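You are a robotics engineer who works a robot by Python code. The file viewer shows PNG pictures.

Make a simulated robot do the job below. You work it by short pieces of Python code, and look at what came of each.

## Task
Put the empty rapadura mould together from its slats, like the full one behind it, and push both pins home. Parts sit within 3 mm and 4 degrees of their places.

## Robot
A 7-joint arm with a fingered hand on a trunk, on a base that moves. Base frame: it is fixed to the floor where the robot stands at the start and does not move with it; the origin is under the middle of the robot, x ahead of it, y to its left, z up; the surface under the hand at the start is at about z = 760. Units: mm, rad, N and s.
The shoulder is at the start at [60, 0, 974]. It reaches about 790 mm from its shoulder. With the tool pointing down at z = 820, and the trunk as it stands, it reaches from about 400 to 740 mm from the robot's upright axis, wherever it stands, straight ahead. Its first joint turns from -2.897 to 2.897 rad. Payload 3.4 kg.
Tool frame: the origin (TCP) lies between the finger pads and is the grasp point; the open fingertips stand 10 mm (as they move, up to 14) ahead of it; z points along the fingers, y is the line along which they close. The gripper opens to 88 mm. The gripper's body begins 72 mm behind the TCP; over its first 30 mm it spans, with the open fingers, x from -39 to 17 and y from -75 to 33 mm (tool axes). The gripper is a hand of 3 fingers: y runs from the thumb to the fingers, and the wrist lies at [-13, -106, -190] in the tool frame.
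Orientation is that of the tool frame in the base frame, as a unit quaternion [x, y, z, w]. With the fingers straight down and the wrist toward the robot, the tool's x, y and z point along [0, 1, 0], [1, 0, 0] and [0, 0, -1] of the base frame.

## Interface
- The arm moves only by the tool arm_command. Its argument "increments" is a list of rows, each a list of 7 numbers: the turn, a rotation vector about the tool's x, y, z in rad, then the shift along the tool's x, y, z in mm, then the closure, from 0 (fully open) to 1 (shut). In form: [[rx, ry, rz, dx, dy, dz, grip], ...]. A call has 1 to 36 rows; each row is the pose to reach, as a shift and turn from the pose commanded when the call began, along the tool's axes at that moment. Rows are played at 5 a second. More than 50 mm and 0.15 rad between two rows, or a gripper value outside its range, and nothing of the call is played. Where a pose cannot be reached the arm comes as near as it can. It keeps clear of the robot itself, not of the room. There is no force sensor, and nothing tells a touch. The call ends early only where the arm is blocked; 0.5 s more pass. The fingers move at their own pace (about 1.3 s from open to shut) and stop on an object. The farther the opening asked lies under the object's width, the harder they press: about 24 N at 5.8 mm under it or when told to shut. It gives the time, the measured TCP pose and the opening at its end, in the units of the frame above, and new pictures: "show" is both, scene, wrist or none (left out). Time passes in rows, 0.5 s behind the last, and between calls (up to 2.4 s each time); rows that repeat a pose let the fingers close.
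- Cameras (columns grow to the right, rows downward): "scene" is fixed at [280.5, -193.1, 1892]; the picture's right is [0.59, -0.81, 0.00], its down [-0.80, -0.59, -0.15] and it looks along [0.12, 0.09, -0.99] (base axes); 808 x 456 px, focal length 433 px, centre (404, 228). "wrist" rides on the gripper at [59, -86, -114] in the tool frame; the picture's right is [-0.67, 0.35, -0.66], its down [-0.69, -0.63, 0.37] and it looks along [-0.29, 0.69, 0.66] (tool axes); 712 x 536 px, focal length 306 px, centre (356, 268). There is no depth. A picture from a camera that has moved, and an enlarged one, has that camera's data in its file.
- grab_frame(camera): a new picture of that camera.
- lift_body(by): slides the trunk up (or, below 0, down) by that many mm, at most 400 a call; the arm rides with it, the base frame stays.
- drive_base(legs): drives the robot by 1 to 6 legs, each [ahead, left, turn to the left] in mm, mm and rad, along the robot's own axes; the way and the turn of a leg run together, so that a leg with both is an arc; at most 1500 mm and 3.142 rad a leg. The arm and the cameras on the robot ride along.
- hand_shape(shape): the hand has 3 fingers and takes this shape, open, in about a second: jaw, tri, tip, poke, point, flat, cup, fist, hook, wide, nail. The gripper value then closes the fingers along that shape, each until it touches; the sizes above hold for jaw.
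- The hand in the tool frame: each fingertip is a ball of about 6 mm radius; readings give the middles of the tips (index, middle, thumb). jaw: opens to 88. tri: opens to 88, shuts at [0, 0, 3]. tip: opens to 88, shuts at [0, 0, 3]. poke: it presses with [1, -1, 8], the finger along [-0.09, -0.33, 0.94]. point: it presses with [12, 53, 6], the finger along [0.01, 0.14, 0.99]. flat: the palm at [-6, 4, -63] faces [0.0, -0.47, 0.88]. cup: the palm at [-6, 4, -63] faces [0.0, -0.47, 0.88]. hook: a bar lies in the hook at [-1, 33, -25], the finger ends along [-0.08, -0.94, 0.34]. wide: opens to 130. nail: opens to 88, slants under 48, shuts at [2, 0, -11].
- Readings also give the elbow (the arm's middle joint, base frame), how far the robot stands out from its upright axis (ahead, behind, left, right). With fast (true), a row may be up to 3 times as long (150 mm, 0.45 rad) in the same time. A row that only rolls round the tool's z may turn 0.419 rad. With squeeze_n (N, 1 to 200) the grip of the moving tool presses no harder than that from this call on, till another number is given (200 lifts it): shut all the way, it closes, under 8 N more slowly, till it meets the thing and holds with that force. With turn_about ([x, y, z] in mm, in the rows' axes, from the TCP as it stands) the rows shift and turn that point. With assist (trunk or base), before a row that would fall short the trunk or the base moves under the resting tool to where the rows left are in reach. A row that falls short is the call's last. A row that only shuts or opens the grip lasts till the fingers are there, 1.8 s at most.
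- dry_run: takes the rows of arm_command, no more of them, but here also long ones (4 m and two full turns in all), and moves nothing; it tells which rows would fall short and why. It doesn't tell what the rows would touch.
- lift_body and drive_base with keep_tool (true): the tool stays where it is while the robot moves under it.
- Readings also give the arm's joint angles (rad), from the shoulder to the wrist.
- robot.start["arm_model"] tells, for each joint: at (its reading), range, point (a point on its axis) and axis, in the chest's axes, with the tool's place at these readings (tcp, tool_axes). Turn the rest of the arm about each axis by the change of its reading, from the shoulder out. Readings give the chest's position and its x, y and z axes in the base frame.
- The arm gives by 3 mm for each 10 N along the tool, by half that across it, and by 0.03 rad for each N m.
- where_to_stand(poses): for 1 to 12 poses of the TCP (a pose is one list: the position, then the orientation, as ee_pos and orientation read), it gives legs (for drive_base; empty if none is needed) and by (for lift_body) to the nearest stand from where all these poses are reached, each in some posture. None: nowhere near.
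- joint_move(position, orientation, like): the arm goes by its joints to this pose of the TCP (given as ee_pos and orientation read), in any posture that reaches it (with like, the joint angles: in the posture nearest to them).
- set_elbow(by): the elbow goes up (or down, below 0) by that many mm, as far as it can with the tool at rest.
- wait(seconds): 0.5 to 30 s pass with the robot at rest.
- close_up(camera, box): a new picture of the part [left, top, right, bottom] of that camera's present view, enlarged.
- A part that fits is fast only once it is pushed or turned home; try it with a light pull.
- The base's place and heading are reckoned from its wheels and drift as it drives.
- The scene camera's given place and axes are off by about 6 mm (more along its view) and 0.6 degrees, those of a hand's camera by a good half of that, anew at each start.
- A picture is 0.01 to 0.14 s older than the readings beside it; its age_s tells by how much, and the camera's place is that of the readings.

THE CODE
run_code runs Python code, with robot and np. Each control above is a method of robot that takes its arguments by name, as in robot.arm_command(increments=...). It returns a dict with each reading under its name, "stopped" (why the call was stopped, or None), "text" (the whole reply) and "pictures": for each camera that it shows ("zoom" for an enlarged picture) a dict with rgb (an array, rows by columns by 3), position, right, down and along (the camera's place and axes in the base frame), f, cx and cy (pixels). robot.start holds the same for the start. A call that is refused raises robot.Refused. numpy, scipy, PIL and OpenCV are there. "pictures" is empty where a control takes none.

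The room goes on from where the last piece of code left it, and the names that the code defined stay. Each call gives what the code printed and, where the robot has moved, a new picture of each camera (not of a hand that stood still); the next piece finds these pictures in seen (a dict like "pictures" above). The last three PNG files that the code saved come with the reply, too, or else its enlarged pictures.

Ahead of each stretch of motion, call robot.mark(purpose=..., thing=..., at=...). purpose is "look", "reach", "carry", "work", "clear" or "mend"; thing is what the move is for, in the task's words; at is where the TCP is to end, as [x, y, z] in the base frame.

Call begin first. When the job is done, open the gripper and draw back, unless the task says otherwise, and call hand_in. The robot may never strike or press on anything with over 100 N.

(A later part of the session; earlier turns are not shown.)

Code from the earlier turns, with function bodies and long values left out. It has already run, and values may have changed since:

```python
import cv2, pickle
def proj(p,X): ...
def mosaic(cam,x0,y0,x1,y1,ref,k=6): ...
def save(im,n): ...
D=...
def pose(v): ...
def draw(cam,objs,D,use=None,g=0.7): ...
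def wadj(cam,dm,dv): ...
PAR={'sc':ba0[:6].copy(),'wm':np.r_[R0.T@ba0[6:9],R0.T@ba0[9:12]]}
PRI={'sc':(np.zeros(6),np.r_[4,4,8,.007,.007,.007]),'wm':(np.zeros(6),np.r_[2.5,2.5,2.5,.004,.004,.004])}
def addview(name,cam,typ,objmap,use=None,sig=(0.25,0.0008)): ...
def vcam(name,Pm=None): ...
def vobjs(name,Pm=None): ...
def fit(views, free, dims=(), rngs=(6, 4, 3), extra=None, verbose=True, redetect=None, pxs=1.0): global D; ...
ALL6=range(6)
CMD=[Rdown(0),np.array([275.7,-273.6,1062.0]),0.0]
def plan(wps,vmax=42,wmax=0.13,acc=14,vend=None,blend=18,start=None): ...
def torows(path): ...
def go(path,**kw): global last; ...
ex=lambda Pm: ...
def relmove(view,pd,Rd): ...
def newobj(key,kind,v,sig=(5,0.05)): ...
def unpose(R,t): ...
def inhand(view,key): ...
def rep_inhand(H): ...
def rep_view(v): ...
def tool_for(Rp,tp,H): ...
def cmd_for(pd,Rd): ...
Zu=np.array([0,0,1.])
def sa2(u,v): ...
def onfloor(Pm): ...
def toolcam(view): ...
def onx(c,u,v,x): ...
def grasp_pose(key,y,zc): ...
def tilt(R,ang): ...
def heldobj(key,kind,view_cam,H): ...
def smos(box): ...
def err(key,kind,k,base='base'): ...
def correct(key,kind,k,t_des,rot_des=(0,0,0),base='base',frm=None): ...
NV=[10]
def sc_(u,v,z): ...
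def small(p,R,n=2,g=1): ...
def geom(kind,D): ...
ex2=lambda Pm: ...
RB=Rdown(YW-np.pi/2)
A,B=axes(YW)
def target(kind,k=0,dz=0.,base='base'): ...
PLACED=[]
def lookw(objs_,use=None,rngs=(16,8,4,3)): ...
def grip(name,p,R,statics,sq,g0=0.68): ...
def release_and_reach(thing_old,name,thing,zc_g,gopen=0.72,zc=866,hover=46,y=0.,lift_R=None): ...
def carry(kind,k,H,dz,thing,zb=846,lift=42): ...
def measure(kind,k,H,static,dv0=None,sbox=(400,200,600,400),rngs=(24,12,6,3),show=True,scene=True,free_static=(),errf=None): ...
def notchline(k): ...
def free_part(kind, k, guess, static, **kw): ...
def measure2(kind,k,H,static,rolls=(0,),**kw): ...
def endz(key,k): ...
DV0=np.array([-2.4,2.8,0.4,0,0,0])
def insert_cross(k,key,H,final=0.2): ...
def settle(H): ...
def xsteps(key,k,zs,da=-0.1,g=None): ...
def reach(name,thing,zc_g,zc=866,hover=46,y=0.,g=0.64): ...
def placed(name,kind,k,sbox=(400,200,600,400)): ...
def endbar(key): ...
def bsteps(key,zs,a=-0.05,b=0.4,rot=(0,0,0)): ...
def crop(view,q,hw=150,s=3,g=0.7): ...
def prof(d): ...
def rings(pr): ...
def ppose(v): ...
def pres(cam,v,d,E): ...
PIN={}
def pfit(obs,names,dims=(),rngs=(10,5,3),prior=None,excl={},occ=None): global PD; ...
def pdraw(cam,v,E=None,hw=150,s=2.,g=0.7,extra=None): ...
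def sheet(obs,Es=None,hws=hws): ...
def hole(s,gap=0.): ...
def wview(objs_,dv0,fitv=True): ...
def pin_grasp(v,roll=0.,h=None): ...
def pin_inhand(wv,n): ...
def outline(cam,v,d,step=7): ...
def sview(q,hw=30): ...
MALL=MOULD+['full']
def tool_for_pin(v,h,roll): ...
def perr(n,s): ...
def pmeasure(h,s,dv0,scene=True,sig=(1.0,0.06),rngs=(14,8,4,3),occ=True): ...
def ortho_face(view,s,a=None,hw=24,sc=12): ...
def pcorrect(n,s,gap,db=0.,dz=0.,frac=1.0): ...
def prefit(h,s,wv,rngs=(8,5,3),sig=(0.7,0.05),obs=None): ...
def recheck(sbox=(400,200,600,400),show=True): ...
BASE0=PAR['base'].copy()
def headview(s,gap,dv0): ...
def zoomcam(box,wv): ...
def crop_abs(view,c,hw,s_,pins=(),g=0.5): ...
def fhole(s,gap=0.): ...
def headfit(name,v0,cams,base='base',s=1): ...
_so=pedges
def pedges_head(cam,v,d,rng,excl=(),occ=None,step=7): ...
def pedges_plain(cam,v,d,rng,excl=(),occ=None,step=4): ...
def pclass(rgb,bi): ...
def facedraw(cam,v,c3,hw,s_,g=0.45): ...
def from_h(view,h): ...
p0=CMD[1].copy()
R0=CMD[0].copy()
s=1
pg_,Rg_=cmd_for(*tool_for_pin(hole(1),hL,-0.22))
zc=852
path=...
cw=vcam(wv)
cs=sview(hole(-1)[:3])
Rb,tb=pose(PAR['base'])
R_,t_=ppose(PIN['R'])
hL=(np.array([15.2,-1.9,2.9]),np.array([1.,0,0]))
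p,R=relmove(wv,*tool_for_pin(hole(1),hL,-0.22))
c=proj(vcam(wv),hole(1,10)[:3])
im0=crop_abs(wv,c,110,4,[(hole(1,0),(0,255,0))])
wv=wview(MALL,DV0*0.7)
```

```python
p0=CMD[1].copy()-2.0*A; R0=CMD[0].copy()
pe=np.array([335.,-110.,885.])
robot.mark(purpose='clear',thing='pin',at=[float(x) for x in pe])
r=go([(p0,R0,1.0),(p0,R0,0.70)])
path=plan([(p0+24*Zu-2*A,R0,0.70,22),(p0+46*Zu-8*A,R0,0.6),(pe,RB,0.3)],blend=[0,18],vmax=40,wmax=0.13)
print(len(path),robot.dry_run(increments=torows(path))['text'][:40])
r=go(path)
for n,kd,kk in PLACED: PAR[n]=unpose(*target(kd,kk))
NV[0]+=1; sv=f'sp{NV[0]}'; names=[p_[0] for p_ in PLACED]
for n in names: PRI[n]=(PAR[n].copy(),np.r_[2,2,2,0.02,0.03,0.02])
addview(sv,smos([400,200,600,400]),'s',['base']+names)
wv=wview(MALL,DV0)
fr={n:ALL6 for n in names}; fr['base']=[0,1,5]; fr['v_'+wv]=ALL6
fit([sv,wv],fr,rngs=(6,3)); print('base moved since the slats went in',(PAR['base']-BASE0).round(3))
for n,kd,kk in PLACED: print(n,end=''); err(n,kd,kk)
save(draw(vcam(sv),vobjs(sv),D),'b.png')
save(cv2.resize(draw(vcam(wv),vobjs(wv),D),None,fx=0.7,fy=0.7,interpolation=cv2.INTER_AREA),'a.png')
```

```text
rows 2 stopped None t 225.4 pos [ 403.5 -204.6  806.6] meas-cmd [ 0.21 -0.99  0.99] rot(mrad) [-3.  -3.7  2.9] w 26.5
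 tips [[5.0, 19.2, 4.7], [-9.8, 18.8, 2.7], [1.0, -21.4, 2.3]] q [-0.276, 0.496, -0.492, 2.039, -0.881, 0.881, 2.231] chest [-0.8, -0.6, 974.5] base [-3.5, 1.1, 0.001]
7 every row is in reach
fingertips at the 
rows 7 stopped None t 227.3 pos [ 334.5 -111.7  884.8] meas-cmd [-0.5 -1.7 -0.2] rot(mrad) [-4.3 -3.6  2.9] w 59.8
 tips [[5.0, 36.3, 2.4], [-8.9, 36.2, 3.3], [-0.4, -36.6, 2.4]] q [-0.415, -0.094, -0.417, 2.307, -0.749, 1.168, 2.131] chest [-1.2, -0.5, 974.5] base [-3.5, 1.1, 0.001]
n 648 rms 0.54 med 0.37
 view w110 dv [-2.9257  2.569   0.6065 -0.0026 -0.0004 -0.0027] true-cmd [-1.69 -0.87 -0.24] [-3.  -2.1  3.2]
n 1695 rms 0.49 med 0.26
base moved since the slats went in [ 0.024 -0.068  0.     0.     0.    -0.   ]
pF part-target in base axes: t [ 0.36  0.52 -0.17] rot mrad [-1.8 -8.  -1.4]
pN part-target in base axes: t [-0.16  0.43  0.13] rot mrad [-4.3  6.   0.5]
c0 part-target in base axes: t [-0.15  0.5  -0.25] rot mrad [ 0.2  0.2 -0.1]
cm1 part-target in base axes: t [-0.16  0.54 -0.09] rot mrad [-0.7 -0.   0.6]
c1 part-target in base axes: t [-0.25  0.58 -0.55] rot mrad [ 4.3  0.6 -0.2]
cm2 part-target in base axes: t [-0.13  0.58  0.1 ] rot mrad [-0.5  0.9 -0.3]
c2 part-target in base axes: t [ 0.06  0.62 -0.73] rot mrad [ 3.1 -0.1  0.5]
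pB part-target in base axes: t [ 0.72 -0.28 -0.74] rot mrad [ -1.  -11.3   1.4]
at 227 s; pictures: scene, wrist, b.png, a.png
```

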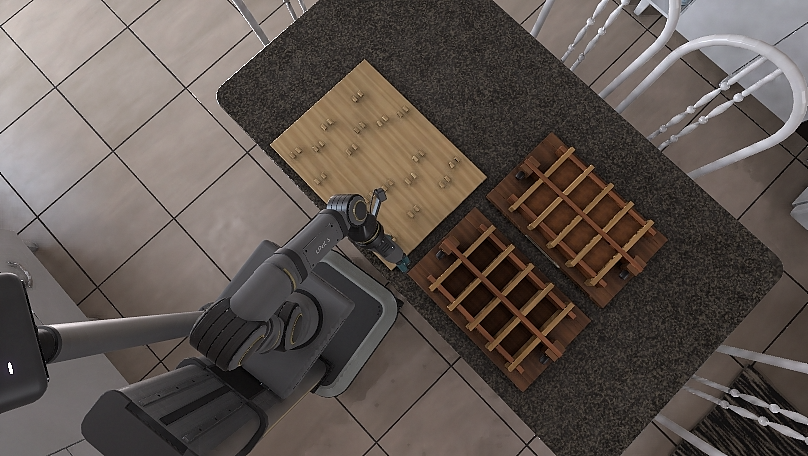

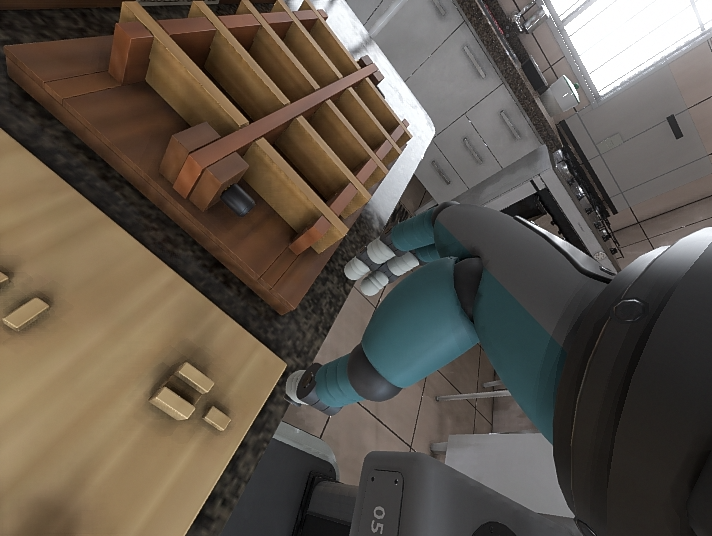

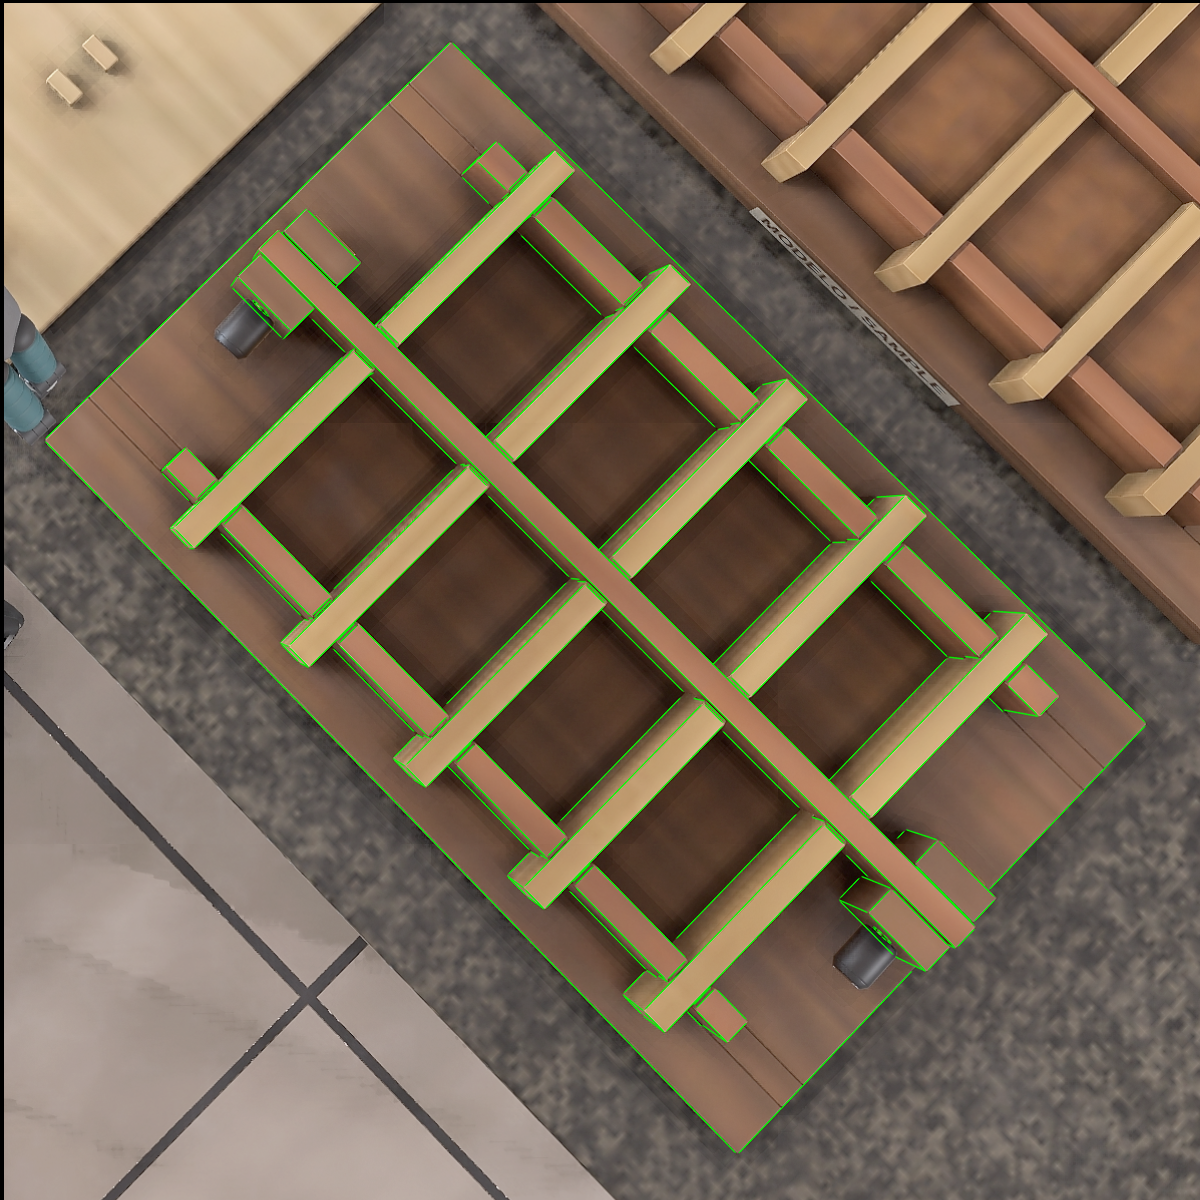

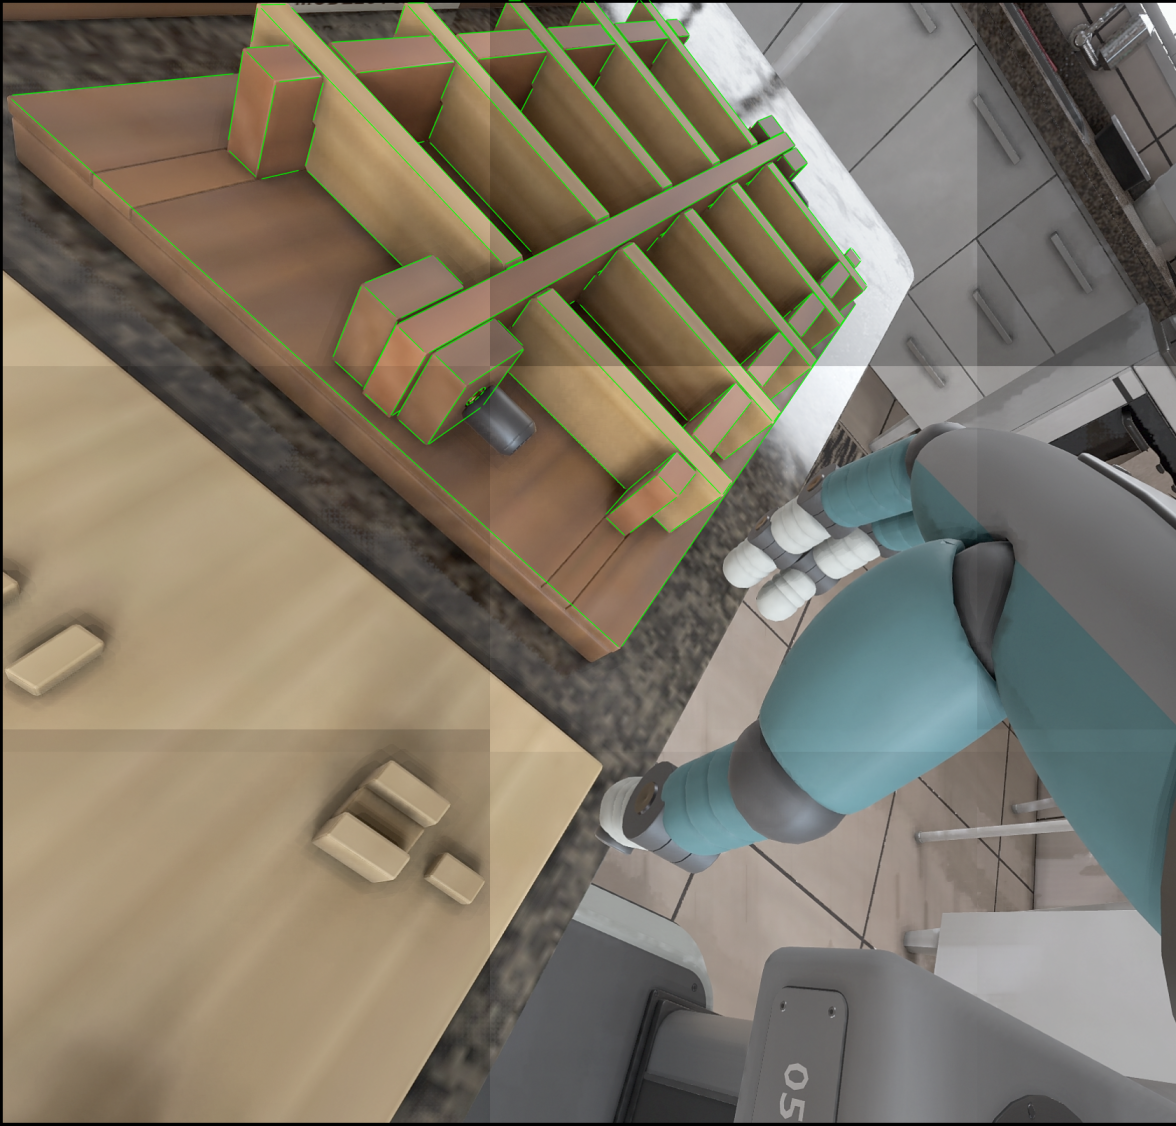

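```python
w_=robot.grab_frame(camera='wrist')['pictures']['wrist']
mz=wadj(mosaic('wrist',190,150,290,250,w_,k=6),PAR['wm'],PAR['v_'+wv])
pedges=pedges_plain; Rb,tb=pose(PAR['base']); ims=[]
csL=sview(hole(1)[:3]); PIN['L']=hole(1,0.3); PIN['L'][2]-=0.5; PIN['L'][4]=-0.03
pfit([(mz,'L','w'),(csL,'L','s')],['L'],rngs=(5,3,2))
R_,t_=ppose(PIN['L']); print('left',(Rb.T@(t_-hole(1)[:3])).round(2),((Rb.T@R_[:,0])[1:]*1000).round(0))
top=np.hstack([pdraw(mz,PIN['L'],pfit.E[0],200,2.2,g=0.5),pdraw(csL,PIN['L'],pfit.E[1],80,5.5,g=0.5)])
save(top,'a.png')
row=[]
for v_ in (hole(1),hole(-1),fhole(1),fhole(-1)):
    row.append(pdraw(sview(v_[:3]),v_,None,80,2.8,g=0.55))
save(np.hstack(row),'b.png'); pedges=_so
```

```text
n [80, 33] rms 0.61 sd [0.043 0.158 0.191 0.007 0.008]
left [-0.65 -0.53 -1.  ] [26. 25.]
at 227 s; pictures: a.png, b.png
```

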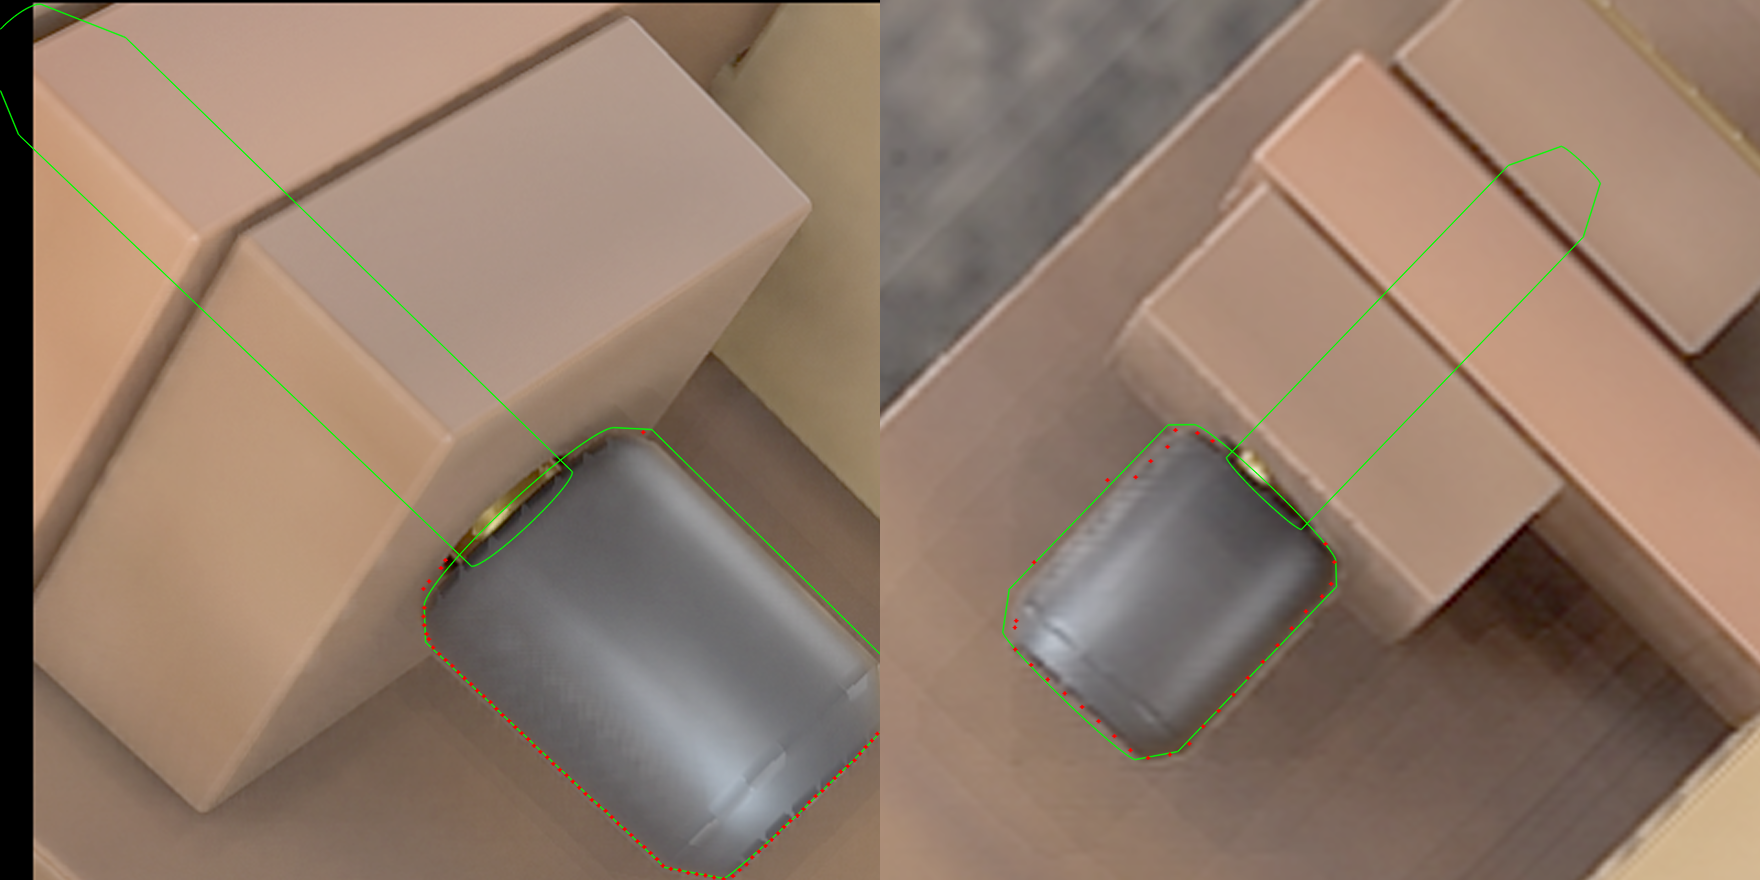

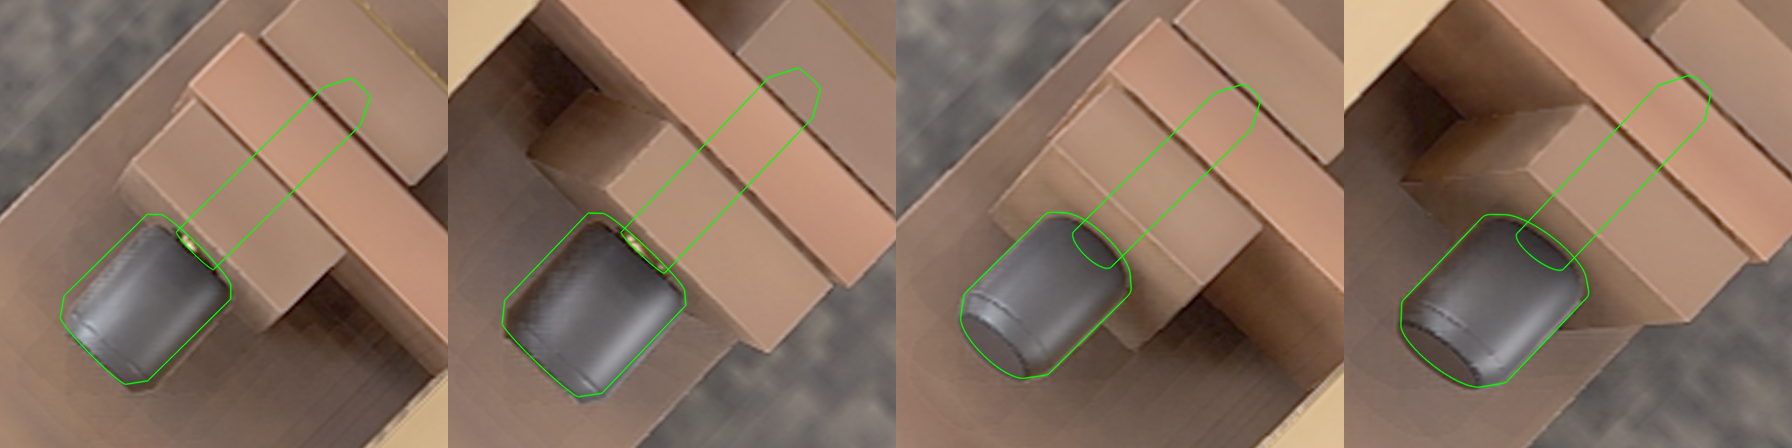

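Request:
hand_in()

```text
Handed in.
```

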